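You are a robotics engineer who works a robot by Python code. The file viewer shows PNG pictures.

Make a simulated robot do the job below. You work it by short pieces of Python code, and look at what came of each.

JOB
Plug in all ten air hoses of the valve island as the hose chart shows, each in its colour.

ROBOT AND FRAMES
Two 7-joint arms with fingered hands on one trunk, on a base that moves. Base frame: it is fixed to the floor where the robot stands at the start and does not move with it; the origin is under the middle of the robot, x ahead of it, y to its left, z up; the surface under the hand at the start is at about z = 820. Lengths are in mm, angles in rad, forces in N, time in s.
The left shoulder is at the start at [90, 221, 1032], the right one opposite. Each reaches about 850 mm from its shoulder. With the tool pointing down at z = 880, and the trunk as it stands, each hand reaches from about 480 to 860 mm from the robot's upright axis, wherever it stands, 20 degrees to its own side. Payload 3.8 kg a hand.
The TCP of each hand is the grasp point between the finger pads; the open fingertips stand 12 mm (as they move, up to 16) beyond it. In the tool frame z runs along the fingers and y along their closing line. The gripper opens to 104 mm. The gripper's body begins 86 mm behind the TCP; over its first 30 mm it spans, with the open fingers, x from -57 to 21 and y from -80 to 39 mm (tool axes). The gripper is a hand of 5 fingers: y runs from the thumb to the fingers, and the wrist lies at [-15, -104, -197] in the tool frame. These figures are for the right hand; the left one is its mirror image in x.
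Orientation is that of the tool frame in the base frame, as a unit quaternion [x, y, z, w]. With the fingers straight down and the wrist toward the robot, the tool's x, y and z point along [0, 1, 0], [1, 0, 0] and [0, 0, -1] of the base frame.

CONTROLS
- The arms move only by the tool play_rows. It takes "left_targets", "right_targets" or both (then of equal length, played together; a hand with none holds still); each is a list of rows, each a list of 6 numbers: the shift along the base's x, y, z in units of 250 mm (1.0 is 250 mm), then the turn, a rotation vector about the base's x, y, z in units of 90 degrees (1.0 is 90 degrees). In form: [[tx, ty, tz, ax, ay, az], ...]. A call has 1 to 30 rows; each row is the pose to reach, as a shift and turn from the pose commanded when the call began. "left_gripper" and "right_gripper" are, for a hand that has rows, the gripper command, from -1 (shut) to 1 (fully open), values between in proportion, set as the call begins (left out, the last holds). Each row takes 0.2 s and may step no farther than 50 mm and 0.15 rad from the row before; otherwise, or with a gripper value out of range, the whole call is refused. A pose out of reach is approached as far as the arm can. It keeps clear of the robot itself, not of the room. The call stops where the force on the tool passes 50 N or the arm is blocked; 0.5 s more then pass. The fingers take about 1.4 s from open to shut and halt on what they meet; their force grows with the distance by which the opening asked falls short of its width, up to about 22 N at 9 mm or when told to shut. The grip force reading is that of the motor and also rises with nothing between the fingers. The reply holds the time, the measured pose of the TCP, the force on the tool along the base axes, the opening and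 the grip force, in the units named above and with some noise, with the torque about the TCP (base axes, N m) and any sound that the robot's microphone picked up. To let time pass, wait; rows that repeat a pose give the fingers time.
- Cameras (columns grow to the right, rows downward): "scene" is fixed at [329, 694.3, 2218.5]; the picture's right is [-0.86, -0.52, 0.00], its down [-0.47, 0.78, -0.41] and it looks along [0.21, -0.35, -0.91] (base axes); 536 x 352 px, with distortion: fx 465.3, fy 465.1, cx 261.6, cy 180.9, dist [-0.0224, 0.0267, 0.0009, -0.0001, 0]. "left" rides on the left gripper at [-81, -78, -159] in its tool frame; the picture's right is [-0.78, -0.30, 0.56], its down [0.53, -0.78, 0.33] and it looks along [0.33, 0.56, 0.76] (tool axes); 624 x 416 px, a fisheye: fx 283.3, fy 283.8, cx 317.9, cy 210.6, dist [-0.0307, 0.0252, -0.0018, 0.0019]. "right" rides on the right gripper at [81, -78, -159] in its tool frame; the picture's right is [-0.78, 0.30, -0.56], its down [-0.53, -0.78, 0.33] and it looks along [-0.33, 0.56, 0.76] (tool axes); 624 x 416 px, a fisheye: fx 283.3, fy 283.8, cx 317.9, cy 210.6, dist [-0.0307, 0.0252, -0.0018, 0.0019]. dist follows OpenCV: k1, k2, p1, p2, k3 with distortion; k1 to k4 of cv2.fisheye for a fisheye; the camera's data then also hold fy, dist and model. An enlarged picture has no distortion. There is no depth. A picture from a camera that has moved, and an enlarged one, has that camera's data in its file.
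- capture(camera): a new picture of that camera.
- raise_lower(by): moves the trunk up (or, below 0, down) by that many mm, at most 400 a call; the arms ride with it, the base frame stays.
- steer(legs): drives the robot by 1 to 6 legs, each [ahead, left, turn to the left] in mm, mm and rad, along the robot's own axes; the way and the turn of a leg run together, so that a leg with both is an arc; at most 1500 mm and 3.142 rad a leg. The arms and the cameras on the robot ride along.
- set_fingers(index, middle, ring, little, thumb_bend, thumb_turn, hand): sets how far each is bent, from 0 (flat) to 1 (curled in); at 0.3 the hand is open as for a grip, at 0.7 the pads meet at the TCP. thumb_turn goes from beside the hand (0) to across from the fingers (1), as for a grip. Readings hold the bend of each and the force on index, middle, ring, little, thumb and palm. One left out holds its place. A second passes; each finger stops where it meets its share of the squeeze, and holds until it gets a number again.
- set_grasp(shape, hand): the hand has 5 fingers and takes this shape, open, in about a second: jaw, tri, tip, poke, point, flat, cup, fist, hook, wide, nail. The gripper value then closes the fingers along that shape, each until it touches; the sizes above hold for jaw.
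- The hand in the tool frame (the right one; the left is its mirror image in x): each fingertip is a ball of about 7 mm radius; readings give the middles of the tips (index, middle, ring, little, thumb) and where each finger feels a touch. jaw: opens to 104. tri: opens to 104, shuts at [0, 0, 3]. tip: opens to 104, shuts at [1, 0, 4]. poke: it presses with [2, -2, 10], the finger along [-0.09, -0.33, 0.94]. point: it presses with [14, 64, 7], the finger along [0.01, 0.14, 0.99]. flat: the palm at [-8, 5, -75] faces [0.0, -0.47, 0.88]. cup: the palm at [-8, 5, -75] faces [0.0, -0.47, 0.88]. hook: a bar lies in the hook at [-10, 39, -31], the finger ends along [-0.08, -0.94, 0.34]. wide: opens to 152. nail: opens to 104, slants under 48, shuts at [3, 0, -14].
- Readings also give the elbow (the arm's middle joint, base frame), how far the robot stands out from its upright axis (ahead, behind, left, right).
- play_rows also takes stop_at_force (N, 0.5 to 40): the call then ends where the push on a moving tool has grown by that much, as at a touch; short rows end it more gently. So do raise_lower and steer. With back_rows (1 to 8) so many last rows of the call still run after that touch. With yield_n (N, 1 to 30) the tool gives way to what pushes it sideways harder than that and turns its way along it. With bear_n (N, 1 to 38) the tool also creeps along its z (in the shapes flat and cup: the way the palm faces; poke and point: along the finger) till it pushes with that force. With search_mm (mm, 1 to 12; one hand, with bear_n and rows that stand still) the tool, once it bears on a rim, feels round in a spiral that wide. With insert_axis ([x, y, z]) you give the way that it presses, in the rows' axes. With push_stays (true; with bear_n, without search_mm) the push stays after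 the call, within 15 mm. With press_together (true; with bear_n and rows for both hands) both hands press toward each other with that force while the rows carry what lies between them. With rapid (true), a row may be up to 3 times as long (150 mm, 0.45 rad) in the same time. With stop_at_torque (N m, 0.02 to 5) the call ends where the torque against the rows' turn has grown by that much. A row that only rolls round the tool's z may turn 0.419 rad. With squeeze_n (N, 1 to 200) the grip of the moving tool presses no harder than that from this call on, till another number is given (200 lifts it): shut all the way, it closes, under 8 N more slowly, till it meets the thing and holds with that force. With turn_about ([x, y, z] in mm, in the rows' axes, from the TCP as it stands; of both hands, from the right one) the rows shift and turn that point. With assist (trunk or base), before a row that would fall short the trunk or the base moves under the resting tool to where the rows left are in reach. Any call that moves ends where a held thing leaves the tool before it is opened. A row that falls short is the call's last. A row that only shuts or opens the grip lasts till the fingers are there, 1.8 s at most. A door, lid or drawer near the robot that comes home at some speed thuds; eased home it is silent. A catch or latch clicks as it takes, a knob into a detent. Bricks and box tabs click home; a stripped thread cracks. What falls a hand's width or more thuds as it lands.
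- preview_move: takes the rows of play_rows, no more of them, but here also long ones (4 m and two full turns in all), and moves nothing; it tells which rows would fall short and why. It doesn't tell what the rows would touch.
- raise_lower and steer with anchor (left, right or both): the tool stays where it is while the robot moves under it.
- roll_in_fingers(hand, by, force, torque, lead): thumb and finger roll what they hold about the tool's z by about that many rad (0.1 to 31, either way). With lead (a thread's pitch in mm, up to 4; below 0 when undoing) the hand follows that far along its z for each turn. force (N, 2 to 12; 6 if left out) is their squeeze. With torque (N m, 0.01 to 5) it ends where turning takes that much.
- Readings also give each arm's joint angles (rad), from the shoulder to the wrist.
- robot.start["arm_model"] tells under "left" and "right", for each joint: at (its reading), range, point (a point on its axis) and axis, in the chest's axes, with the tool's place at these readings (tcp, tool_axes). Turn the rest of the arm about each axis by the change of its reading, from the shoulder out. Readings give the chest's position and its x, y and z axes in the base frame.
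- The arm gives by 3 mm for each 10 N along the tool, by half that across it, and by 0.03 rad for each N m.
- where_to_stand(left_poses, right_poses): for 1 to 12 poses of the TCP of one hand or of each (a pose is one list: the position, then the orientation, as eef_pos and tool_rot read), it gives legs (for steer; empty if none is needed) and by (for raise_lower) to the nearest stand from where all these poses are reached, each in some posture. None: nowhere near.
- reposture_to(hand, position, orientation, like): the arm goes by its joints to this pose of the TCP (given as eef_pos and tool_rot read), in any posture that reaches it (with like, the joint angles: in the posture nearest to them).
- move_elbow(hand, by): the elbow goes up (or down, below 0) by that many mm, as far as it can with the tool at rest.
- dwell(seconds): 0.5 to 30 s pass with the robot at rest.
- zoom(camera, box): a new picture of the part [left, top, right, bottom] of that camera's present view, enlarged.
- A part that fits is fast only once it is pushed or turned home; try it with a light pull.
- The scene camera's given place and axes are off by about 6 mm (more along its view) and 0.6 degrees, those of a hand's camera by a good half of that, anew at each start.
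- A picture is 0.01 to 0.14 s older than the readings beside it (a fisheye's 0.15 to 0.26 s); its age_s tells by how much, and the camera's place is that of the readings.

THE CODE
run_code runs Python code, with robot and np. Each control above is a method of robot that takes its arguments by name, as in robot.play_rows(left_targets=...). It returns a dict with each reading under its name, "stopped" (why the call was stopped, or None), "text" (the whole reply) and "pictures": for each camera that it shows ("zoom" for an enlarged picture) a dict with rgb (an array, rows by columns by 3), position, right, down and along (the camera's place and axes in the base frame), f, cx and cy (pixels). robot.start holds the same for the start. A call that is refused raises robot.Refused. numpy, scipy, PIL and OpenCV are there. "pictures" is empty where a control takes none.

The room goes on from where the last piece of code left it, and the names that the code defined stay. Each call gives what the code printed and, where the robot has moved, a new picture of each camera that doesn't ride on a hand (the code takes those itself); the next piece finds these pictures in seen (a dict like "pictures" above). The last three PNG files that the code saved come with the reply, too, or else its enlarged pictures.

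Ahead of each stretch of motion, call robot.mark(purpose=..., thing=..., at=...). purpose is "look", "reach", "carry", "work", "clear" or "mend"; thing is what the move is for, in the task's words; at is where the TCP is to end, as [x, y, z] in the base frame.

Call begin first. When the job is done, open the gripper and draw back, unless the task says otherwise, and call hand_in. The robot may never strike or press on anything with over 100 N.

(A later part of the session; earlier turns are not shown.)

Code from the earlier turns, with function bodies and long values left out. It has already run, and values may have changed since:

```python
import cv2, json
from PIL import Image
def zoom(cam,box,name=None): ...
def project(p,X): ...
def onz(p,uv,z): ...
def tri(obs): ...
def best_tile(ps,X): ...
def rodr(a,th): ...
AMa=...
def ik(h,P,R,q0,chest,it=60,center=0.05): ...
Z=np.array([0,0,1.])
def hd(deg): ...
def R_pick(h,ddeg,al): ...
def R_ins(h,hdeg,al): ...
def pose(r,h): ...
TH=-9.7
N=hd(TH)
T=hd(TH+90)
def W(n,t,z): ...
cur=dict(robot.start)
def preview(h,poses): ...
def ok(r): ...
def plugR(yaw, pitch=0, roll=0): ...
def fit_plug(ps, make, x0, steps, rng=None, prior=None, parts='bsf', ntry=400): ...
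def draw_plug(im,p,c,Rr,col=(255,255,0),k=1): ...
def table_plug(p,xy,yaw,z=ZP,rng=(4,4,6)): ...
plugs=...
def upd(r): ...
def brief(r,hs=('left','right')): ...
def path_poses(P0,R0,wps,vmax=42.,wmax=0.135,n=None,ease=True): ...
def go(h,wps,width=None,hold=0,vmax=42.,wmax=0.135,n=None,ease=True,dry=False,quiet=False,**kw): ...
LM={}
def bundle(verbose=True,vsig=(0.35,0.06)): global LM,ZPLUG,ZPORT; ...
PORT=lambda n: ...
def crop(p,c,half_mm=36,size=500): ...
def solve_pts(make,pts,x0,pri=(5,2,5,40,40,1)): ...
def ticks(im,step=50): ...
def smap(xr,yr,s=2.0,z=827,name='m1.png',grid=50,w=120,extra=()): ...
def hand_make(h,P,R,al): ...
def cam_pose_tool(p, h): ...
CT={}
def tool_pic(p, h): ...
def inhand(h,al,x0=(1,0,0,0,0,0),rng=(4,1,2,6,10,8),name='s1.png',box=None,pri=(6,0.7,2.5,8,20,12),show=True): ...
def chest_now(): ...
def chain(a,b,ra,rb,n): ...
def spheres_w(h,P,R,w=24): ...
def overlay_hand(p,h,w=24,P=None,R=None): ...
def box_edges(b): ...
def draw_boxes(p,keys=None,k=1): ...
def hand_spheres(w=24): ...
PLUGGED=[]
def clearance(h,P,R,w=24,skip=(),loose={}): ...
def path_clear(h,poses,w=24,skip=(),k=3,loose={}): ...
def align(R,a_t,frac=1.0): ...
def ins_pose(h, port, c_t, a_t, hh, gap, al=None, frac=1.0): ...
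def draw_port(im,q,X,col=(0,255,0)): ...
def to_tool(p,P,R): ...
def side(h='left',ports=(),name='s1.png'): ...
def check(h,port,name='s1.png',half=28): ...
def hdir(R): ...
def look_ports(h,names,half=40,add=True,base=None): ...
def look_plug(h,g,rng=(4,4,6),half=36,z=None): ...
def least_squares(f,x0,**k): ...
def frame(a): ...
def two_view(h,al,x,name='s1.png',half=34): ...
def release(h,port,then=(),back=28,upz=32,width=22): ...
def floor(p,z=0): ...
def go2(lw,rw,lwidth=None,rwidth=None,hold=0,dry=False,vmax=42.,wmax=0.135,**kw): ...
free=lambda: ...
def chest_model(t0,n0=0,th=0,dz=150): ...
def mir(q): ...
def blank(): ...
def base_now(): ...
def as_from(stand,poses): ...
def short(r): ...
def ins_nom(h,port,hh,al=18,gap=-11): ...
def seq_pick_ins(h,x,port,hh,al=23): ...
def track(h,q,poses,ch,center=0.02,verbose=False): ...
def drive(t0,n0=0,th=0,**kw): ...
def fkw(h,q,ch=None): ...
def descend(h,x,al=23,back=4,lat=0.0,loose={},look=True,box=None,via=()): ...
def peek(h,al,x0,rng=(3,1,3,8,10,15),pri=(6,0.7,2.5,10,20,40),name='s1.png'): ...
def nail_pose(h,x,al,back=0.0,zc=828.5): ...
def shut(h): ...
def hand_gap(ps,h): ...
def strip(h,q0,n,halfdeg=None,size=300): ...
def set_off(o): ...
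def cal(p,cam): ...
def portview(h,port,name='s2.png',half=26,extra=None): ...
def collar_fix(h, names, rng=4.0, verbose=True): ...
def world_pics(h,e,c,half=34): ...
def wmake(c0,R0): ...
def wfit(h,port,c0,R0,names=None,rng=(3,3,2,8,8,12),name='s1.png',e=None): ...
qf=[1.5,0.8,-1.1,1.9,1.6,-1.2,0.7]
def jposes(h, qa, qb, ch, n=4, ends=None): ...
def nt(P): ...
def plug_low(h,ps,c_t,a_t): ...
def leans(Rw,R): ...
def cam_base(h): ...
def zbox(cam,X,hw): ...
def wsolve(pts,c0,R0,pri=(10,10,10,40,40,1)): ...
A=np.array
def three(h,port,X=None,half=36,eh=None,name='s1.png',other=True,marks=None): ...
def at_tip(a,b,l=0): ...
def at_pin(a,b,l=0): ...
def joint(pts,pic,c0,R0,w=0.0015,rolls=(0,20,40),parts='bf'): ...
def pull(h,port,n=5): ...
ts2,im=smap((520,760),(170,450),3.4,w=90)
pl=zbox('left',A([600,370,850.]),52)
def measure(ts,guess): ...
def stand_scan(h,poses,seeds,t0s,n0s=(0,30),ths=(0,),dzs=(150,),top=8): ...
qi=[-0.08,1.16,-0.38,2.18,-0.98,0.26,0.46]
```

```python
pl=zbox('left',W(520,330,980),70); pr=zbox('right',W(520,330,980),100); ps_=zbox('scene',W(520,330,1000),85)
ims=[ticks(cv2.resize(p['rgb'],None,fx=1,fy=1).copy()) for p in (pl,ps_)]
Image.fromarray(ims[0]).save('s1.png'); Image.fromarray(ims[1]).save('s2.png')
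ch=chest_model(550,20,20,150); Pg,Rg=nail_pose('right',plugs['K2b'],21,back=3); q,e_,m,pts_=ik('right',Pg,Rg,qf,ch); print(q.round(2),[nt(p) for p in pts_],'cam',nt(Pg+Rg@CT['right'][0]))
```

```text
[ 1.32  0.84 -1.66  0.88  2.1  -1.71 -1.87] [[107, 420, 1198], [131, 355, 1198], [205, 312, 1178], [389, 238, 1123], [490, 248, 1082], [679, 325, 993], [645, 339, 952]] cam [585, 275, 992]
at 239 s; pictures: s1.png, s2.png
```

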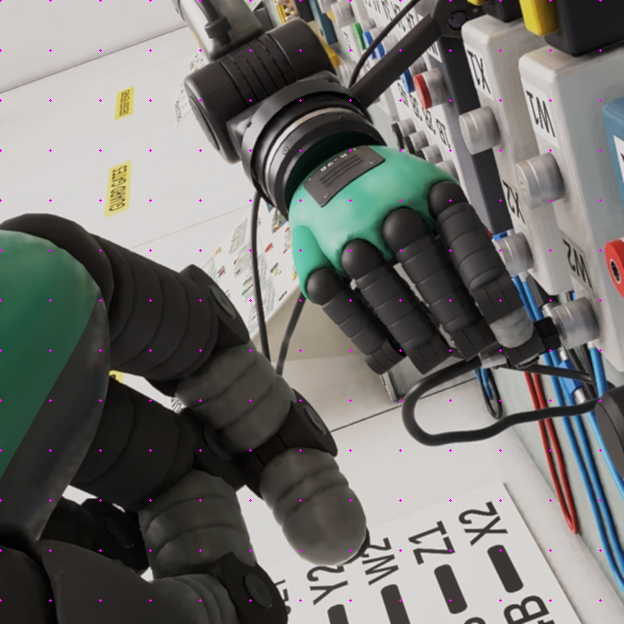

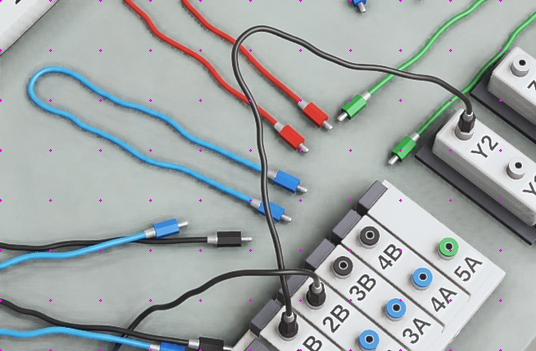

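```python
keep=list(PLUGGED)
def scan_port(h,port,plugged,hhs,als=(14,20)):
    old=list(PLUGGED); PLUGGED[:]=plugged
    for hh in hhs: print(h,port,hh,[(al,clearance(h,*ins_nom(h,port,hh,al),w=24,skip=(port,))[:2]) for al in als])
    PLUGGED[:]=old
B=['1B','Y2','2B','W2']
scan_port('right','3B',B+['2A','1A','IN'],(10,15,20,25,30))
scan_port('left','W1',B,(-40,-30,-20,-10,0,10))
scan_port('left','2A',B,(-40,-20,0,15)); scan_port('right','2A',B,(0,20,40))
blank()
```

```text
right 3B 10 [(14, [(0.0, 'P2B', 'idx'), (2.7, 'P2A', 'idx')]), (20, [(-0.3, 'P2B', 'idx'), (4.8, 'P2A', 'idx')])]
right 3B 15 [(14, [(2.1, 'P2B', 'idx'), (5.2, 'P2A', 'idx')]), (20, [(1.8, 'P2B', 'idx'), (6.3, 'P2A', 'idx')])]
right 3B 20 [(14, [(4.4, 'P2B', 'idx'), (6.4, 'P2A', 'idx')]), (20, [(4.0, 'P2B', 'idx'), (7.1, 'P2A', 'idx')])]
right 3B 25 [(14, [(3.6, 'Y', 'cam'), (6.6, 'Yblk', 'cam')]), (20, [(2.8, 'Y', 'cam'), (6.4, 'P2B', 'idx')])]
right 3B 30 [(14, [(-6.2, 'Y', 'cam'), (-0.2, 'Yblk', 'cam')]), (20, [(-7.9, 'Y', 'cam'), (5.2, 'Yblk', 'cam')])]
left W1 -40 [(14, [(15.4, 'table', 'cam'), (17.3, 'cAIR', 'thumb')]), (20, [(20.3, 'W', 'thumb'), (21.8, 'cAIR', 'thumb')])]
left W1 -30 [(14, [(15.4, 'table', 'cam'), (19.8, 'AIR', 'thumb')]), (20, [(20.3, 'W', 'thumb'), (24.8, 'AIR', 'thumb')])]
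left W1 -20 [(14, [(17.2, 'table', 'cam'), (20.0, 'W', 'thumb')]), (20, [(20.3, 'W', 'thumb'), (26.1, 'AIR', 'thumb')])]
left W1 -10 [(14, [(20.0, 'W', 'thumb'), (24.1, 'AIR', 'thumb')]), (20, [(20.3, 'W', 'thumb'), (28.6, 'AIR', 'thumb')])]
left W1 0 [(14, [(20.0, 'W', 'thumb'), (28.6, 'AIR', 'thumb')]), (20, [(20.3, 'W', 'thumb'), (32.6, 'AIR', 'thumb')])]
left W1 10 [(14, [(20.0, 'W', 'thumb'), (30.9, 'X', 'idx')]), (20, [(20.3, 'W', 'thumb'), (33.2, 'X', 'idx')])]
left 2A -40 [(14, [(-16.9, 'Xblk', 'cam'), (-8.2, 'Xarm', 'cam')]), (20, [(-8.7, 'Xarm', 'cam'), (-1.6, 'Xblk', 'cam')])]
left 2A -20 [(14, [(9.5, 'c1A', 'thumb'), (13.2, 'c3A', 'idx')]), (20, [(10.2, 'c1A', 'thumb'), (13.3, 'c3A', 'idx')])]
left 2A 0 [(14, [(9.6, 'c1A', 'thumb'), (10.6, 'c3A', 'idx')]), (20, [(10.2, 'c1A', 'thumb'), (11.0, 'c3A', 'idx')])]
left 2A 15 [(14, [(10.7, 'c3A', 'idx'), (11.4, 'c1A', 'thumb')]), (20, [(11.1, 'c3A', 'idx'), (11.8, 'c1A', 'thumb')])]
right 2A 0 [(14, [(9.6, 'c3A', 'thumb'), (10.7, 'c1A', 'idx')]), (20, [(10.2, 'c3A', 'thumb'), (11.0, 'c1A', 'idx')])]
right 2A 20 [(14, [(9.5, 'c3A', 'thumb'), (13.3, 'c1A', 'idx')]), (20, [(10.2, 'c3A', 'thumb'), (13.5, 'c1A', 'idx')])]
right 2A 40 [(14, [(6.3, 'c4A', 'thumb'), (9.6, 'c3A', 'thumb')]), (20, [(11.3, 'c4A', 'thumb'), (11.5, 'c3A', 'thumb')])]
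at 239 s; pictures: b.png
```

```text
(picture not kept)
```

```python
ql=[-1.5,0.8,1.1,1.9,-1.6,-1.2,-0.7]; print('left now',cur['left_joint angles'])
xa=plugs['B2a']+[5,32,-8]
for sd in (ql,[-0.3,0.8,0.5,1.9,1.2,0.9,-0.3],cur['left_joint angles']):
    q,e_,m,pts_=ik('left',*nail_pose('left',xa,21,back=3),sd,chest_model(470,0,0,150)); print(q.round(2),round(e_),round(m,2),'elbow',nt(pts_[3]),'wrist',nt(pts_[5]))
o=stand_scan('left',[nail_pose('left',xa,21,back=3),ins_nom('left','W1',-10,15),nail_pose('left',[650,260,262],21,back=3),ins_nom('left','2A',-10,15)],[ql,cur['left_joint angles'],ql,cur['left_joint angles']],range(280,640,50),(0,25),(0,),(150,),top=10)
h='right'; P,R=pose(cur,h); Pt,Rt=W(375,500,960),R_ins(h,TH+15,27)
go(h,[(P-hdir(R)*28+[0,0,32],R),(W(385,590,960),Rt),(Pt,Rt)],dry=True); blank()
```

```text
left now [0.658, 1.894, -1.159, 2.48, 0.082, 0.454, -0.3]
[-1.15  2.57  0.56  1.22 -2.86 -0.76 -1.43] 299 0.0 elbow [285, 837, 1256] wrist [559, 781, 1081]
[-1.15  2.57  0.71  1.23 -0.04  0.75  1.88] 280 0.0 elbow [286, 834, 1259] wrist [569, 745, 1116]
[-1.15  2.57  0.71  1.23 -0.04  0.75  1.88] 280 0.0 elbow [286, 834, 1259] wrist [569, 745, 1116]
[-0.95, 630.0, 25.0, 0.0, 150.0] [-0.17, 0.15, -0.95, 0.36]
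[-1.75, 380.0, 25.0, 0.0, 150.0] [-1.75, 0.28, 0.27, 0.19]
[-1.79, 280.0, 0.0, 0.0, 150.0] [-1.74, 0.57, -1.79, 0.16]
[-2.2, 430.0, 25.0, 0.0, 150.0] [-2.2, 0.2, 0.3, 0.27]
[-2.61, 430.0, 0.0, 0.0, 150.0] [-2.61, 0.25, 0.35, 0.32]
[-2.71, 280.0, 25.0, 0.0, 150.0] [-1.18, 0.53, -2.71, 0.1]
[-2.73, 480.0, 25.0, 0.0, 150.0] [-2.73, 0.14, 0.34, 0.38]
[-3.09, 480.0, 0.0, 0.0, 150.0] [-3.09, 0.19, 0.4, 0.43]
[-3.31, 530.0, 25.0, 0.0, 150.0] [-3.31, 0.11, 0.39, 0.52]
[-3.59, 330.0, 25.0, 0.0, 150.0] [-1.39, 0.39, -3.59, 0.13]
7 rows: every row is in reach
at 239 s; pictures: scene, b.png
```

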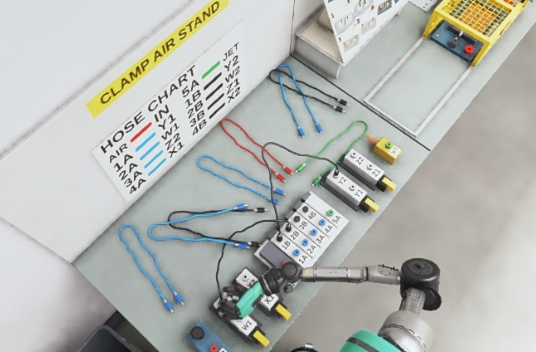

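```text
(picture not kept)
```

```python
print(AMa['left'][5].round(2).tolist()); print(AMa['right'][5].round(2).tolist())
def ik_all(h,P,R,ch,n=24,show=True):
    rg=AMa[h][5]; rs=np.random.RandomState(1); out=[]
    for i in range(n):
        q,e_,m,pts_=ik(h,P,R,rg[:,0]+(rg[:,1]-rg[:,0])*rs.uniform(.15,.85,7),ch,it=70)
        if e_<2 and not any(np.abs(q-o[0]).max()<0.9 for o in out): out.append((q,m,pts_))
    if show:
        for q,m,pts_ in out: print('  ',q.round(2),round(m,2),'elbow',nt(pts_[3]),'wrist',nt(pts_[5]))
    return out
ch=chest_model(470,0,0,150)
for nm,ps in (('pick',nail_pose('left',xa,21,back=3)),('W1',ins_nom('left','W1',-10,15)),('pick2',nail_pose('left',[650,260,262],21,back=3)),('2A',ins_nom('left','2A',-10,15))):
    print(nm); ik_all('left',*ps,ch)
blank()
```

```text
[[-1.15, 2.97], [-0.4, 2.57], [-2.57, 2.57], [0.03, 2.51], [-2.86, 2.86], [-2.01, 2.01], [-3.0, 3.0]]
[[-1.15, 2.97], [-0.4, 2.57], [-2.57, 2.57], [0.03, 2.51], [-2.86, 2.86], [-2.01, 2.01], [-3.0, 3.0]]
pick
   [ 1.03  0.37 -1.05  1.04  1.65 -1.23 -0.76] 0.77 elbow [273, 772, 1043] wrist [563, 625, 993]
   [ 1.27  0.43 -1.54  1.04 -1.06  1.03  2.31] 0.69 elbow [294, 787, 1094] wrist [563, 625, 993]
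W1
   [-0.98  1.92  0.06  2.32 -1.6  -0.74  1.26] 0.17 elbow [141, 964, 1221] wrist [217, 771, 965]
   [-0.58  0.3   0.19  2.32  1.55 -0.83 -2.65] 0.2 elbow [-112, 781, 962] wrist [217, 771, 965]
   [-0.98  1.92  0.06  2.32  1.54  0.73 -1.88] 0.17 elbow [140, 965, 1220] wrist [217, 771, 965]
   [-0.6   0.42  0.16  2.32 -1.53  0.72  0.49] 0.2 elbow [-110, 813, 975] wrist [217, 771, 965]
   [ 0.94  1.53 -1.76  2.32  1.29  0.43 -1.79] 0.2 elbow [64, 982, 1167] wrist [217, 771, 965]
   [ 0.83  1.53 -1.65  2.31 -1.86 -0.42  1.35] 0.2 elbow [63, 982, 1166] wrist [217, 771, 965]
   [-0.67  1.08 -0.    2.32  2.7  -0.18  2.86] 0.14 elbow [-37, 948, 1077] wrist [217, 771, 965]
pick2
   [ 1.04  0.12 -1.26  1.14  0.47 -0.89  1.27] 0.52 elbow [281, 697, 1035] wrist [491, 447, 993]
   [ 1.37  0.14 -1.78  1.14 -2.4   0.72 -1.54] 0.46 elbow [316, 702, 1107] wrist [491, 447, 993]
2A
   [ 1.36  0.36 -2.12  2.11  2.57  1.07 -2.67] 0.3 elbow [302, 771, 1100] wrist [215, 483, 965]
   [-0.42 -0.17 -0.6   2.11 -2.7   0.56  0.87] 0.16 elbow [-81, 626, 937] wrist [215, 483, 965]
   [ 0.9   0.51 -1.72  2.11 -0.62 -0.84  0.07] 0.41 elbow [229, 809, 1010] wrist [215, 483, 965]
   [-0.06  0.23 -0.87  2.11 -0.1  -0.47 -1.29] 0.41 elbow [11, 736, 909] wrist [215, 483, 965]
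   [ 0.32  0.45 -1.19  2.11  2.67  0.59  2.59] 0.19 elbow [110, 793, 933] wrist [215, 483, 965]
at 239 s; pictures: b.png
```

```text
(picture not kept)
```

```python
qa=[0.9,0.51,-1.72,2.11,-0.62,-0.84,0.07]
o=stand_scan('left',[nail_pose('left',xa,21,back=3),ins_nom('left','W1',-10,15),nail_pose('left',[650,260,262],21,back=3),ins_nom('left','2A',-10,15)],[qf,qi,qf,qa],range(280,640,50),(0,25),(0,),(150,),top=8)
release('right','W2',then=[(W(385,590,960),Rt),(Pt,Rt)],width=21)
a=robot.capture(camera='right')['pictures']['right']['rgb']; b=robot.capture(camera='left')['pictures']['left']['rgb']
Image.fromarray(np.hstack([a,b])).save('s2.png')
```

```text
[0.25, 430.0, 0.0, 0.0, 150.0] [0.81, 0.25, 0.67, 0.32]
[0.24, 380.0, 0.0, 0.0, 150.0] [0.78, 0.33, 0.81, 0.24]
[0.2, 430.0, 25.0, 0.0, 150.0] [0.87, 0.2, 0.72, 0.27]
[0.19, 480.0, 0.0, 0.0, 150.0] [0.78, 0.19, 0.51, 0.43]
[0.19, 380.0, 25.0, 0.0, 150.0] [0.82, 0.28, 0.87, 0.19]
[0.18, 330.0, 0.0, 0.0, 150.0] [0.72, 0.44, 0.94, 0.18]
[0.16, 530.0, 0.0, 0.0, 150.0] [0.67, 0.16, 0.33, 0.56]
[0.16, 280.0, 0.0, 0.0, 150.0] [0.65, 0.51, 1.05, 0.16]
clear [(3.2, 'PW2', 'thumb', 0), (4.1, 'isl', 'cam', 0), (14.1, 'islbase', 'cam', 0)]
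t 241.9 stopped None
  right pos [451.9, 429.1, 959.1] F [0.0, -0.3, 0.4] w 22.1 ff [0.1, 0.1, 0.0, 0.1, 0.0, 0.0] q [-0.9, 0.93, 0.69, 2.31, -1.02, 0.76, 0.65]
  > right joints allow a turn about the tool's z of: [2.443, -1.047]
at 242 s; pictures: scene, s2.png
```

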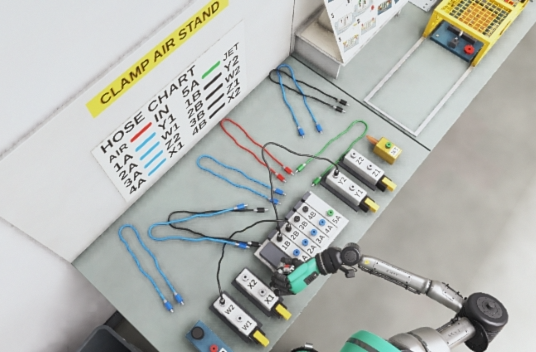

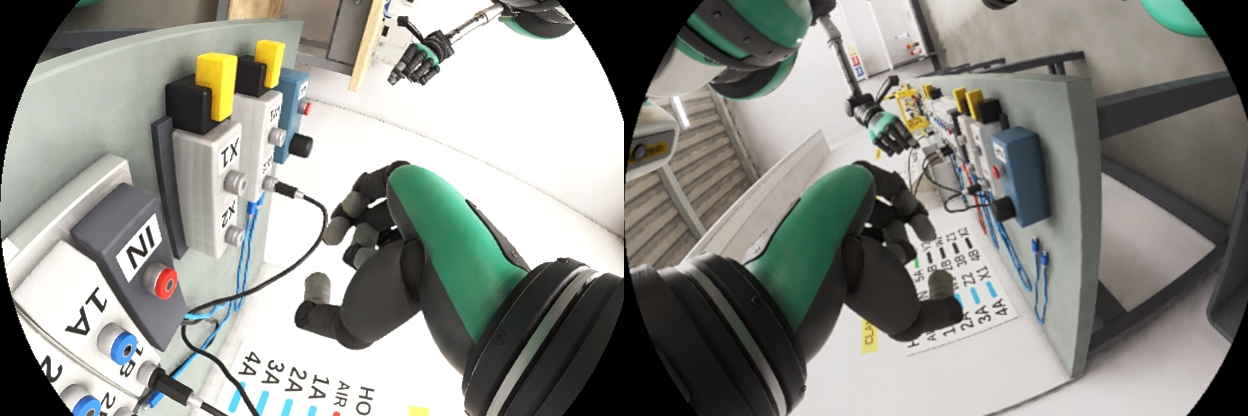

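```python
pr=zbox('right',W(520,480,870),60); pl=zbox('left',W(500,450,920),62); ps_=zbox('scene',W(510,480,880),70)
Image.fromarray(np.hstack([ticks(pr['rgb'].copy()),ticks(pl['rgb'].copy())])).save('s1.png'); Image.fromarray(ticks(cv2.resize(ps_['rgb'],None,fx=2,fy=2,interpolation=cv2.INTER_CUBIC))).save('s2.png')
```

```text
at 242 s; pictures: s1.png, s2.png
```

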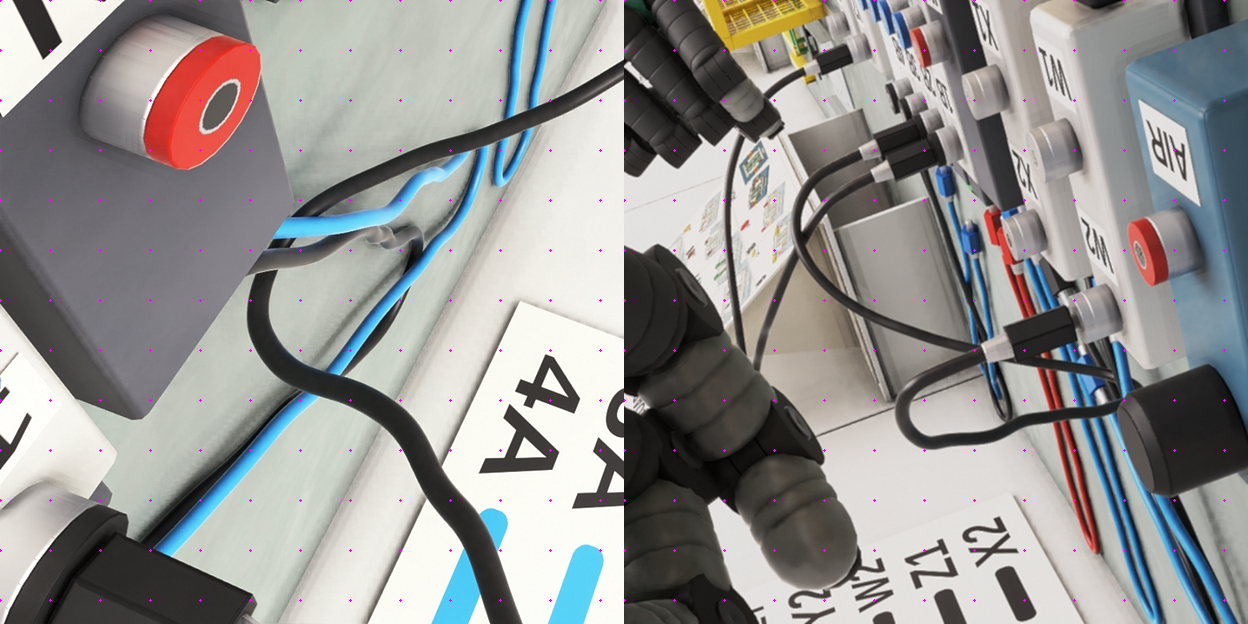

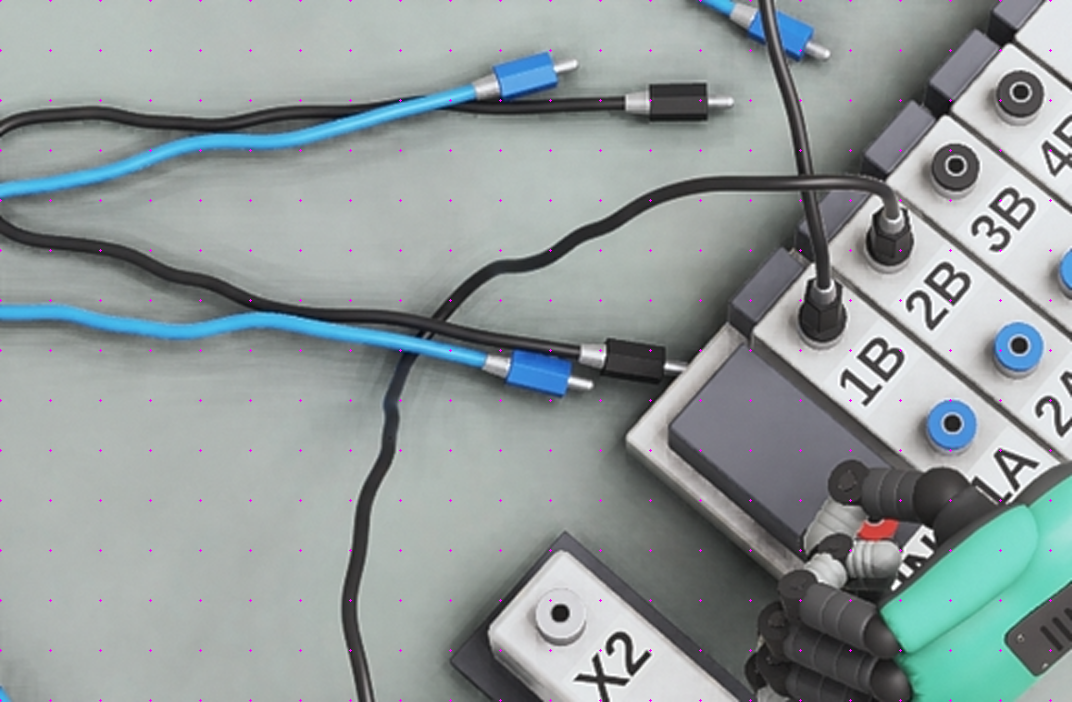

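```python
def seg_d(uv,poly):
    poly=np.array(poly,float); a,b=poly[:-1],poly[1:]; ab=b-a; t=np.clip(((uv[:,None]-a)*ab).sum(2)/(ab**2).sum(1),0,1)
    return np.linalg.norm(uv[:,None]-a-t[...,None]*ab,axis=2).min(1)
def curve(pa,ptsA,pb,polyB,zr=(818,1160),tol=8):
    out=[]
    for uv in ptsA:
        zs=np.arange(*zr,1.0); X=np.array([onz(pa,np.array(uv,float),z_) for z_ in (zs[0],zs[-1])]); X=X[0]+(X[1]-X[0])*((zs-zs[0])/(zs[-1]-zs[0]))[:,None]
        dd=seg_d(project(pb,X),polyB); mins=[i for i in range(len(zs)) if dd[i]<tol and dd[i]==dd[max(0,i-12):i+13].min()]
        out.append([X[i] for i in mins]); print(uv,[nt(X[i]) for i in mins])
    return out
sc=lambda L:[(np.array(p)+0.5)/2-0.5 for p in L]
polyR=[(624,72),(560,100),(500,128),(420,155),(350,186),(300,216),(275,250),(260,290),(260,330),(285,368),(340,390),(395,418),(430,470),(470,525),(505,620)]
c1=curve(ps_,sc([(365,700),(350,600),(365,510),(390,420),(405,360),(430,322),(490,272),(550,255),(620,212),(700,186)]),pr,polyR)
c2=curve(ps_,sc([(480,358),(410,342),(330,325),(260,320),(180,332),(60,312)]),pr,[(280,228),(340,224),(390,213),(412,183),(440,172),(468,157)],tol=12)
c3=curve(ps_,sc([(520,348),(430,325),(360,316),(280,308)]),pr,[(250,262),(300,255),(350,238),(380,235),(420,240)],tol=12)
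blank()
```

```text
[182.25 349.75] []
[174.75 299.75] []
[182.25 254.75] []
[194.75 209.75] [[534, 530, 877]]
[202.25 179.75] [[556, 501, 836]]
[214.75 160.75] [[560, 482, 830]]
[244.75 135.75] [[551, 455, 852]]
[274.75 127.25] [[526, 444, 898]]
[309.75 105.75] [[509, 422, 933]]
[349.75  92.75] []
[239.75 178.75] [[533, 482, 841]]
[204.75 170.75] [[558, 495, 840]]
[164.75 162.25] [[588, 510, 837]]
[129.75 159.75] [[610, 527, 840]]
[ 89.75 165.75] [[631, 552, 839]]
[ 29.75 155.75] [[676, 576, 830]]
[259.75 173.75] [[522, 470, 847]]
[214.75 162.25] [[557, 485, 840]]
[179.75 157.75] [[581, 500, 840], [574, 505, 866]]
[139.75 153.75] [[607, 519, 841]]
at 242 s; pictures: b.png
```

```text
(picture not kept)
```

```python
robot.mark(purpose='reach',thing='blue hose for 2A and W1',at=[float(v) for v in A(cur['left_eef_pos'])-T*328+N*10])
drive(430,10,0)
pl=zbox('left',W(510,470,850),52); ps_=zbox('scene',W(510,470,840),44); pr=zbox('right',W(510,470,850),52)
Image.fromarray(np.hstack([ticks(pl['rgb'].copy()),ticks(pr['rgb'].copy())])).save('s1.png')
```

```text
t 244.8 stopped None
  left pos [443.5, 537.5, 985.2] F [0.1, 0.1, -0.1] w 22.2 ff [0.0, 0.0, 0.1, 0.0, 0.1, 0.0] q [0.65, 1.89, -1.16, 2.48, 0.08, 0.45, -0.3]
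  right pos [410.8, 105.1, 960.1] F [-0.4, -0.1, -0.9] w 22.1 ff [0.0, 0.0, 0.0, 0.0, 0.0, 0.0] q [-0.9, 0.93, 0.69, 2.31, -1.02, 0.76, 0.65]
base n,t,th 11.0 431.5 0.48
at 245 s; pictures: scene, s1.png
```

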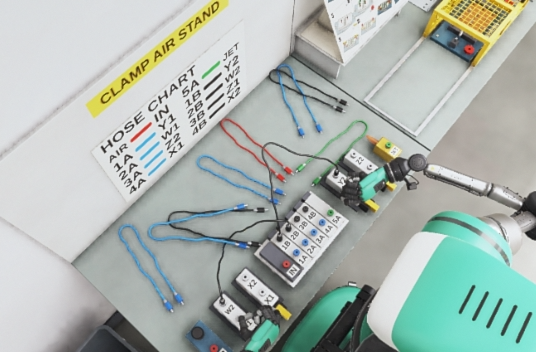

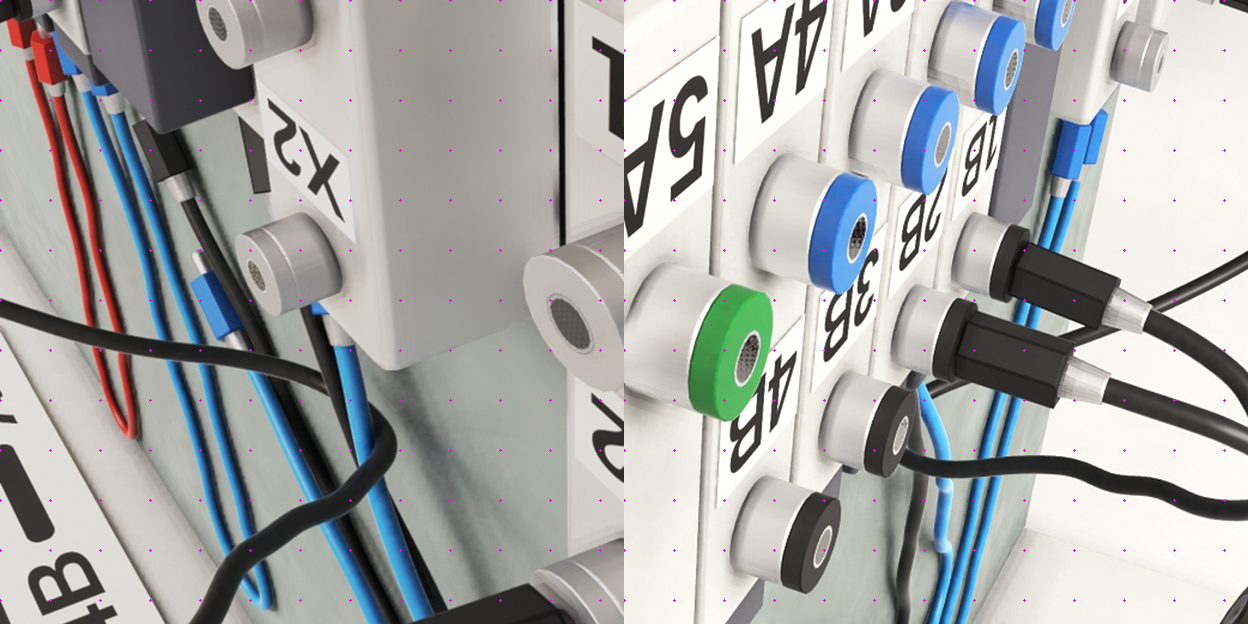

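```python
e=collar_fix('left',['X1','X2','W1','IN','1A','2A'],rng=5); pl['position']=pl['position']-e
x,s,im=table_plug(ps_,plugs['B2a'][:2],plugs['B2a'][2],z=ZPLUG); print(x,s)
fe=np.r_[x[:2],ZPLUG]-22*hd(x[2]); rf=np.r_[x[:2],ZPLUG]-12*hd(x[2])
for Xs,uv in ((fe,(345,345)),(rf,(338,312))):
    X,res=tri([(ps_,project(ps_,Xs)),(pl,A(uv,float))]); print(nt(X),X.round(1),res)
# the black leg beside it
q=crop(ps_,np.r_[x[:2],835],60,700); Image.fromarray(ticks(q['rgb'].copy())).save('s1.png')
```

```text
ports appear shifted by [ 1.24 -0.58 -1.74] {'X1': np.float64(0.86), 'X2': np.float64(0.82), 'W1': np.float64(0.81), 'IN': np.float64(0.98), '1A': np.float64(0.97), '2A': np.float64(0.94)}
[585.34774644 374.94456948 195.11331109] 0.30695400795566374
[533, 479, 833] [606.2 382.7 832.6] [1.0685267567573884, 1.0685267567571075]
[524, 475, 831] [596.8 379.7 831.2] [1.0070387850196718, 1.0070387850194193]
at 245 s; pictures: s1.png
```

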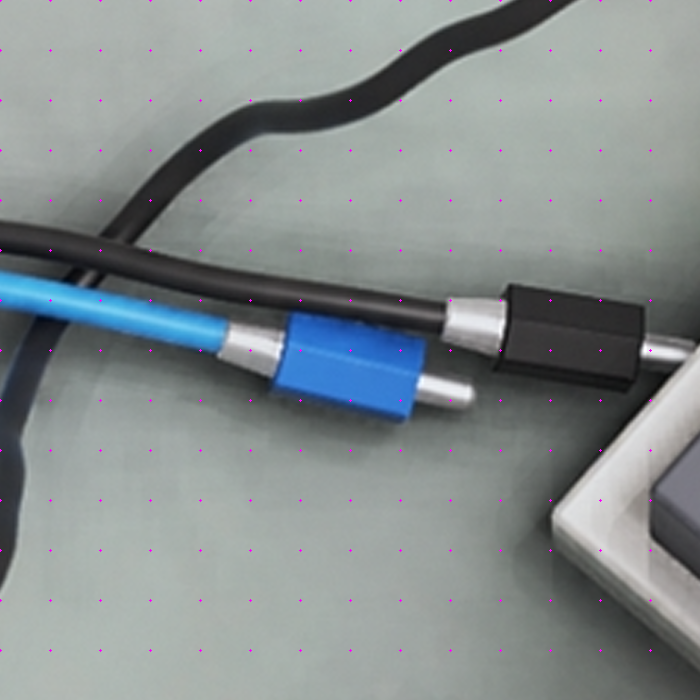

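```python
zs=cal(zoom('scene',[190,130,400,320]),'scene'); print(zs['rgb'].shape)
ps2=zbox('scene',W(500,380,950),135); k=2
Image.fromarray(ticks(cv2.resize(ps2['rgb'],None,fx=2,fy=2,interpolation=cv2.INTER_CUBIC))).save('s1.png')
fl=cal(robot.capture(camera='left')['pictures']['left'],'left'); fl['position']=fl['position']-e; fr=cal(robot.capture(camera='right')['pictures']['right'],'right')
Image.fromarray(np.hstack([ticks(fl['rgb'].copy()),ticks(fr['rgb'].copy())])).save('s2.png')
```

```text
(351, 536, 3)
at 245 s; pictures: s1.png, s2.png
```

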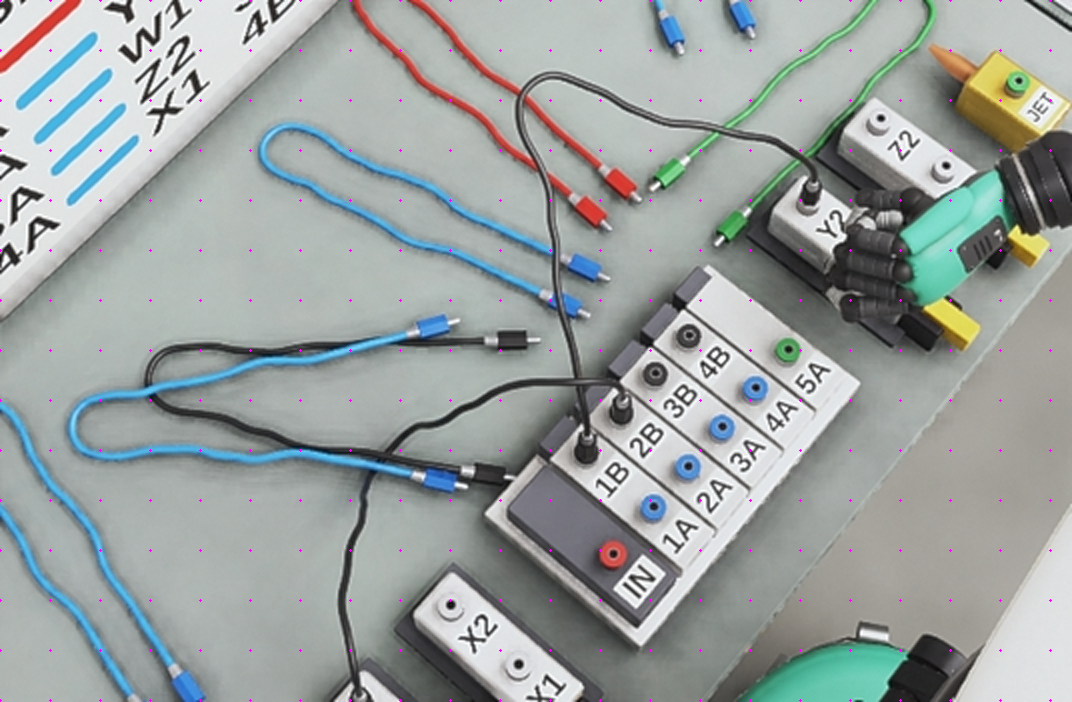

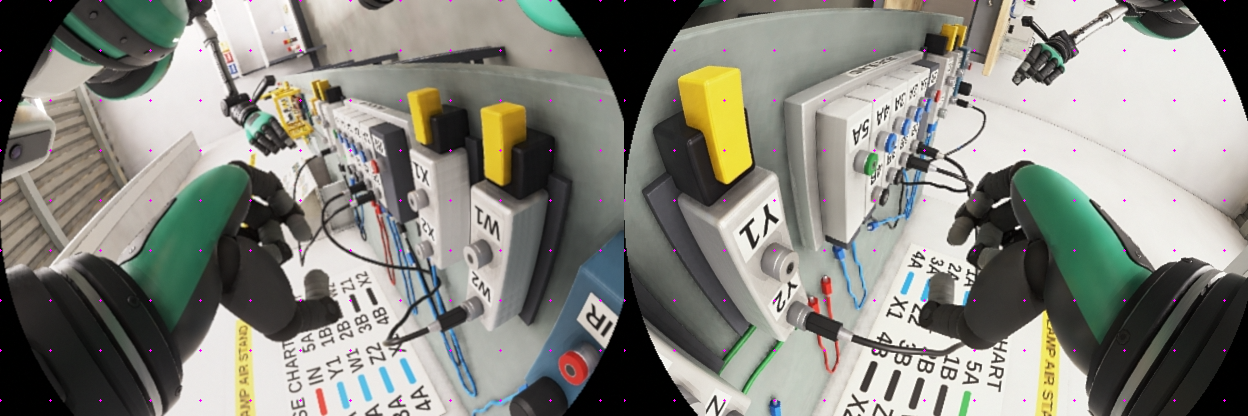

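```python
ARCH={}
def resample(X,n):
    X=np.array(X,float); s=np.r_[0,np.cumsum(np.linalg.norm(np.diff(X,axis=0),axis=1))]; return np.array([np.interp(np.linspace(0,s[-1],n),s,X[:,i]) for i in range(X.shape[1])]).T
def fit_arch(pa,pb,views,init,L=605,n=31,known=()):
    a=LM[pa]+[0,0,34]; b=LM[pb]+[0,0,34]; X0=resample([a,a+[0,0,20]]+[W(*p) for p in init]+[b+[0,0,20],b],n); sl=L/(n-1)
    def full(x): return np.vstack([a,x.reshape(-1,3),b])
    def f(x):
        X=full(x); Xe=np.vstack([a-[0,0,sl],X,b-[0,0,sl]]); r=[(np.linalg.norm(np.diff(X,axis=0),axis=1)-sl)*1.0,np.diff(Xe,2,axis=0).ravel()*0.25,np.minimum(X[:,2]-823,0)]
        for p,poly,w in views:
            uv=project(p,X); k=np.linalg.norm(X.mean(0)-p['position'])/p['f']; r.append(seg_d(np.array(poly,float),uv)*k*w)
        for K in known: r.append([np.linalg.norm(X-W(*K),axis=1).min()*0.2])
        return np.concatenate(r)
    s=least_squares(f,X0[1:-1].ravel(),max_nfev=40); X=full(s.x); print(pa,pb,'cost %.0f'%s.cost,[nt(p) for p in X[::3]]); return resample(X,80)
pK1=sc([(357,690),(345,640),(342,595),(350,550),(364,500),(372,472),(395,443),(415,428),(445,420),(470,405),(520,384),(580,381),(615,384)])
ARCH['K1']=fit_arch('W2','2B',[(ps2,pK1,1),(fl,[(425,330),(392,345),(390,335),(405,312),(428,292),(440,282),(420,270),(370,255),(335,235),(324,215),(335,195)],0.5)],[(460,630,990),(510,570,930),(556,500,835),(526,444,898),(490,390,980)])
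pK3=sc([(586,435),(578,370),(562,300),(556,240),(545,180),(522,120),(530,85),(555,75),(610,95),(670,121),(730,130),(790,148),(812,178)])
ARCH['K3']=fit_arch('1B','Y2',[(ps2,pK3,1),(fl,[(350,200),(330,212),(312,240),(303,265),(298,230),(296,185),(305,165)],0.3)],[(490,350,1020),(578,262,1090),(490,170,1020)])
def arm_caps(h,q,ch):
    pts=fkw(h,q,ch)[2]; el,wr=pts[3],pts[5]; return np.array([el+(wr-el)*s for s in np.linspace(0,1,16)]),np.r_[np.linspace(45,28,6),np.full(10,26)]
def arch_gap(h,P,R,w=35,q=None,ch=None,names=None):
    X,rr,Nm=spheres_w(h,P,R,w); Nm=list(Nm)
    if q is not None:
        X2,r2=arm_caps(h,q,ch or chest_now()); X=np.vstack([X,X2]); rr=np.r_[rr,r2]; Nm+=['arm']*len(r2)
    out=[]
    for n,C in ARCH.items():
        if names and n not in names: continue
        D=np.linalg.norm(X[:,None]-C[None],axis=2)-rr[:,None]-3; i,j=np.unravel_index(D.argmin(),D.shape); out.append((round(D.min()),n,Nm[i],nt(C[j])))
    return sorted(out)
ch=chest_now()
for xa in (plugs['B2a']+[0,0,-5],plugs['B2a']+[-6,42,-15]):
    Pg,Rg=nail_pose('left',xa,21,back=3); q=ik('left',Pg,Rg,qf,ch)[0]; print(arch_gap('left',Pg,Rg,q=q),clearance('left',Pg,Rg,w=35,skip=('table',))[:2])
blank()
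```

```text
W2 2B cost 47 [[435, 639, 918], [449, 627, 973], [491, 592, 970], [507, 563, 922], [519, 535, 871], [554, 509, 833], [552, 457, 849], [523, 432, 895], [497, 404, 942], [453, 371, 962], [433, 350, 918]]
1B Y2 cost 42 [[433, 391, 918], [434, 395, 977], [471, 370, 1009], [514, 329, 997], [559, 290, 1007], [607, 265, 1034], [584, 224, 1049], [531, 203, 1028], [490, 166, 1005], [453, 132, 970], [431, 115, 918]]
[(-8, 'K1', 'curl', [555, 464, 843]), (111, 'K3', 'palm', [433, 391, 918])] [(34.9, 'islbase', 'thumb'), (43.8, 'X', 'thumb')]
[(-8, 'K1', 'thumb', [508, 553, 907]), (118, 'K3', 'idx', [433, 391, 918])] [(33.3, 'islbase', 'idx'), (39.7, 'X', 'thumb')]
at 245 s; pictures: b.png
```

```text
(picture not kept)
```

```python
h='left'; ch=chest_now(); xb=x.copy()
Rs=R_pick(h,190,21); Rs=rodr(hd(190),np.radians(5))@Rs
print('thumb side up?',-Rs[:,1])
if (-Rs[:,1])[2]<0: Rs=rodr(hd(190),np.radians(-5))@R_pick(h,190,21)
rt=np.r_[R_pick(h,190,21)[:2,1],0]; idx_t=A([-1.,40,-0.6])
def at_idx(c,lat,zc): return (np.r_[c[:2],0]+rt*lat+Z*zc-Rs@idx_t,Rs)
cb=np.r_[xb[:2],0]-hd(xb[2])*2
Ph,_=at_idx(cb,9,885); qh=ik(h,Ph,Rs,qf,ch)[0]; print(qh.round(2),nt(Ph))
P,R=pose(cur,h); qc=A(cur['left_joint angles'])
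mid=jposes(h,qc,qh,ch,5,((P,R),(Ph,Rs))); print([nt(p) for p,r in mid])
def report(h,wps,w=35,q0=None,vmax=42):
    ps=path_poses(*pose(cur,h),wps,vmax=vmax); q=A(q0 if q0 is not None else cur[h+'_joint angles']); ch=chest_now(); worst={}
    for i,(P_,R_) in enumerate(ps):
        q,e_,m,_=ik(h,P_,R_,q,ch,it=12,center=0.01)
        for g in arch_gap(h,P_,R_,w,q,ch):
            if g[1] not in worst or g[0]<worst[g[1]][0]: worst[g[1]]=g+(i,)
    print('arches',sorted(worst.values())[:4]); print('fixed',path_clear(h,ps,w=w),'other hand',hand_gap(ps,h),'q end',q.round(2))
    go(h,wps,dry=True,vmax=vmax)
report(h,mid,w=80); blank()
```

```text
thumb side up? [-0.17298739  0.98106026 -0.08715574]
[ 1.23  0.59 -1.29  1.32  1.82 -1.21 -0.53] [506, 498, 888]
[[469, 661, 961], [541, 690, 913], [565, 665, 865], [550, 590, 850], [506, 498, 888]]
arches [(-13, 'K1', 'thumb', [507, 571, 932], 15), (103, 'K3', 'idx', [433, 391, 918], 17)]
fixed [(27.9, 'hW2', 'idx', 3), (36.1, 'table', 'idx', 13), (37.2, 'knob', 'thumb', 7)] other hand 297 q end [ 1.91  0.42 -2.39  1.32 -0.27  0.82  2.16]
18 rows: every row is in reach
at 245 s; pictures: scene, b.png
```

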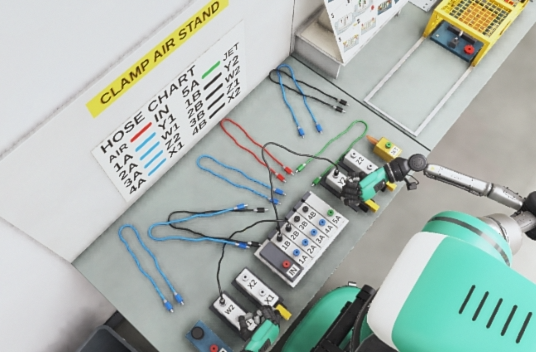

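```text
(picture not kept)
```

```python
route=[W(410,560,1000),W(475,530,1005),W(510,510,975),W(512,500,930),Ph]
wps=[(p,r) for p,(_,r) in zip(route,mid)]
report(h,wps,w=80)
Pg,Rg=nail_pose(h,xb+[-6,42,-12],21,back=3); Pi,Ri=ins_nom(h,'W1',-10,15)
print(preview(h,wps+[(Pg,Rg)]+wps[::-1][1:]+[(Pi+[0,0,40],Ri),(Pi,Ri)])['text'].split('\n')[0]); blank()
```

```text
arches [(0, 'K1', 'thumb', [507, 562, 920], 17), (76, 'K3', 'idx', [454, 382, 1006], 7)]
fixed [(46.7, 'cX2', 'thumb', 17), (47.1, 'X', 'thumb', 17), (60.8, 'hW2', 'thumb', 4)] other hand 288 q end [ 1.46  0.61 -1.64  1.32  2.08 -1.06 -0.6 ]
18 rows: left hand would fall short: row 2, 3, 4, 5, 6, 7 (row 2: joint 4 at its end (1 is at the shoulder); short by 18.0 mm and 0.105 rad; another posture of the arm reaches the last pose; with assist the robot looks for a place from which the rows are in reach)
left hand would fall short: row 1, 2, 10, 11 (row 1: joint 4 at its end (1 is at the shoulder); short by 59.0 mm and 0.349 rad; another posture of the arm reaches the last pose; with assist the robot looks for a place from which the rows are in reach)
at 245 s; pictures: scene, b.png
```

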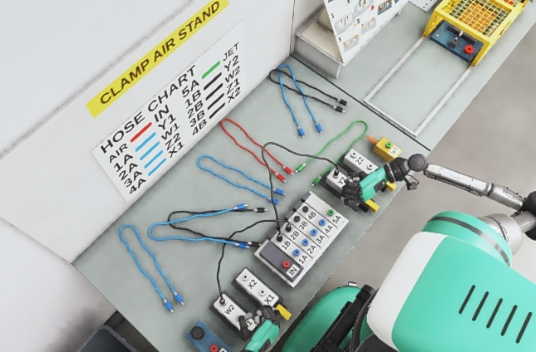

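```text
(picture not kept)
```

```python
ori=jposes(h,qc,qh,ch,20,((P,R),(Ph,Rs)))
route=[(W(410,540,970),0),(W(480,505,955),3),(W(520,497,945),8),(W(522,496,928),14),(Ph,19)]
wps=[(p,ori[i][1]) for p,i in route]
report(h,wps,w=80)
print(preview(h,wps+[(Pg,Rg)]+wps[::-1][1:]+[(Pi+[0,0,40],Ri),(Pi,Ri)])['text'].split('\n')[0]); blank()
```

```text
arches [(0, 'K1', 'thumb', [507, 562, 920], 18), (39, 'K3', 'idx', [434, 395, 978], 5)]
fixed [(41.0, 'hW2', 'thumb', 2), (46.7, 'cX2', 'thumb', 18), (47.1, 'X', 'thumb', 18)] other hand 259 q end [ 0.81  0.27 -0.49  1.32 -1.97  1.66  2.57]
19 rows: every row is in reach
every row is in reach
at 245 s; pictures: scene, b.png
```

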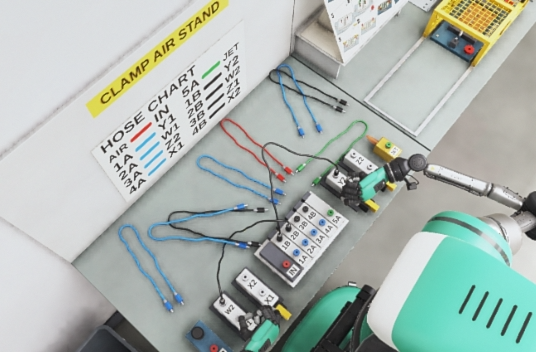

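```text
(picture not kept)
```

```python
robot.mark(purpose='reach',thing='blue hose plug, to slide it clear of the black hose',at=[float(v) for v in at_idx(cb,9,840)[0]])
r=go(h,wps,width=66,hold=1); print(r['left_fingertips'])
a=robot.capture(camera='left')['pictures']['left']['rgb']; pl=zbox('left',np.r_[xb[:2],835],45)
Image.fromarray(np.hstack([a,cv2.resize(pl['rgb'],(416,416),interpolation=cv2.INTER_AREA)])).save('s1.png')
```

```text
t 250.5 stopped None
  left pos [582.2, 408.2, 888.7] F [-0.6, 0.1, 0.6] w 65.8 ff [0.0, 0.0, 0.0, 0.1, 0.1, 0.0] q [1.36, 0.61, -1.49, 1.33, 1.96, -1.11, -0.56]
  > left joints allow a turn about the tool's z of: [0.873, -2.967]
[[0.1, 39.5, 0.6], [8.8, -4.3, -47.3], [25.3, -5.8, -56.4], [36.4, -7.4, -62.5], [-0.2, -41.0, -0.4]]
at 251 s; pictures: scene, s1.png
```

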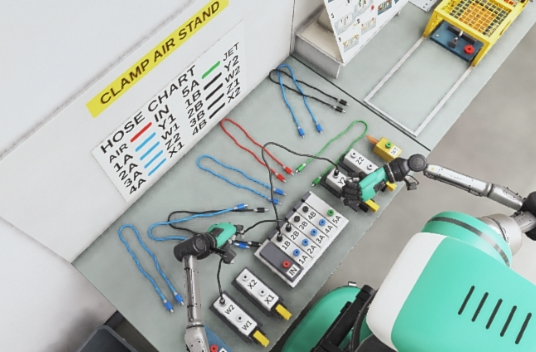

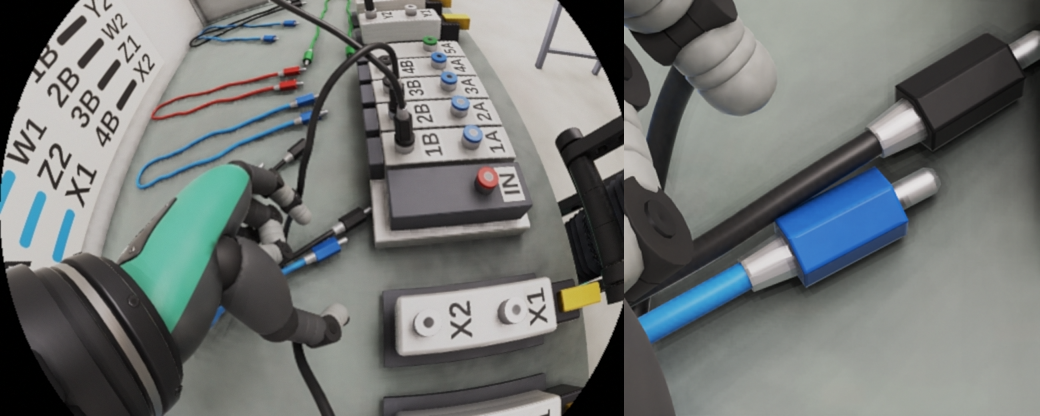

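```python
lp=look_ports('left',['X1','X2','IN','1A','2A'],add=False); print(lp)
eh=np.r_[np.mean([v[0] for v in lp.values() if v[1]>0.8],0),0]; pl2=dict(pl); pl2['position']=pl['position']-eh
def fit3d(pics,x,z=829,pitch=0,rolls=(0,20,40)):
    best=None
    mk=lambda y:(A(y[:3]),plugR(y[3],y[4],y[5]))
    for r0 in rolls:
        y,s=fit_plug(pics,mk,[x[0],x[1],z,x[2],pitch,r0],[.7,.7,.7,2,2,4],rng=(3,3,4,4,8,10),ntry=300)
        if best is None or s>best[1]: best=(y,s)
    return best+mk(best[0])
ims=[]
for nm in ('B2a','K2a'):
    g=xb if nm=='B2a' else plugs[nm]; cs_=[crop(p_,np.r_[g[:2],830],30,400) for p_ in (pl2,ps_)]
    y,s,c_,R_=fit3d(cs_,g); print(nm,y.round(1),round(s,2),'axis',R_[:,0].round(2))
    if nm=='B2a': cB,RB=c_,R_
    else: cK,RK=c_,R_
    for q in cs_:
        im=q['rgb'].copy(); draw_plug(im,q,c_,R_); ims.append(im)
Image.fromarray(np.hstack(ims)).save('s1.png')
for m in (22,35,45): X=cK-RK[:,0]*m; print('black hose: along',round((X-cB)@RB[:,0],1),'lateral',round((X-cB)@rt,1),'z',round(X[2],1))
```

```text
{'X1': ([-2.0, 3.2], 0.92), 'X2': ([-1.9, 3.4], 0.97), 'IN': ([0.1, -3.7], 0.19), '1A': ([4.6, -4.1], 0.29), '2A': ([-1.5, 4.0], 0.48)}
B2a [584.9 377.1 829.4 198.8   9.4  -6.6] 0.28 axis [-0.93 -0.32 -0.16]
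K2a [556.3 351.3 823.6 205.1  12.5   3.8] 0.3 axis [-0.88 -0.41 -0.22]
black hose: along 14.0 lateral 14.9 z 828.3
black hose: along 1.1 lateral 11.6 z 831.2
black hose: along -8.8 lateral 9.0 z 833.3
at 251 s; pictures: s1.png
```

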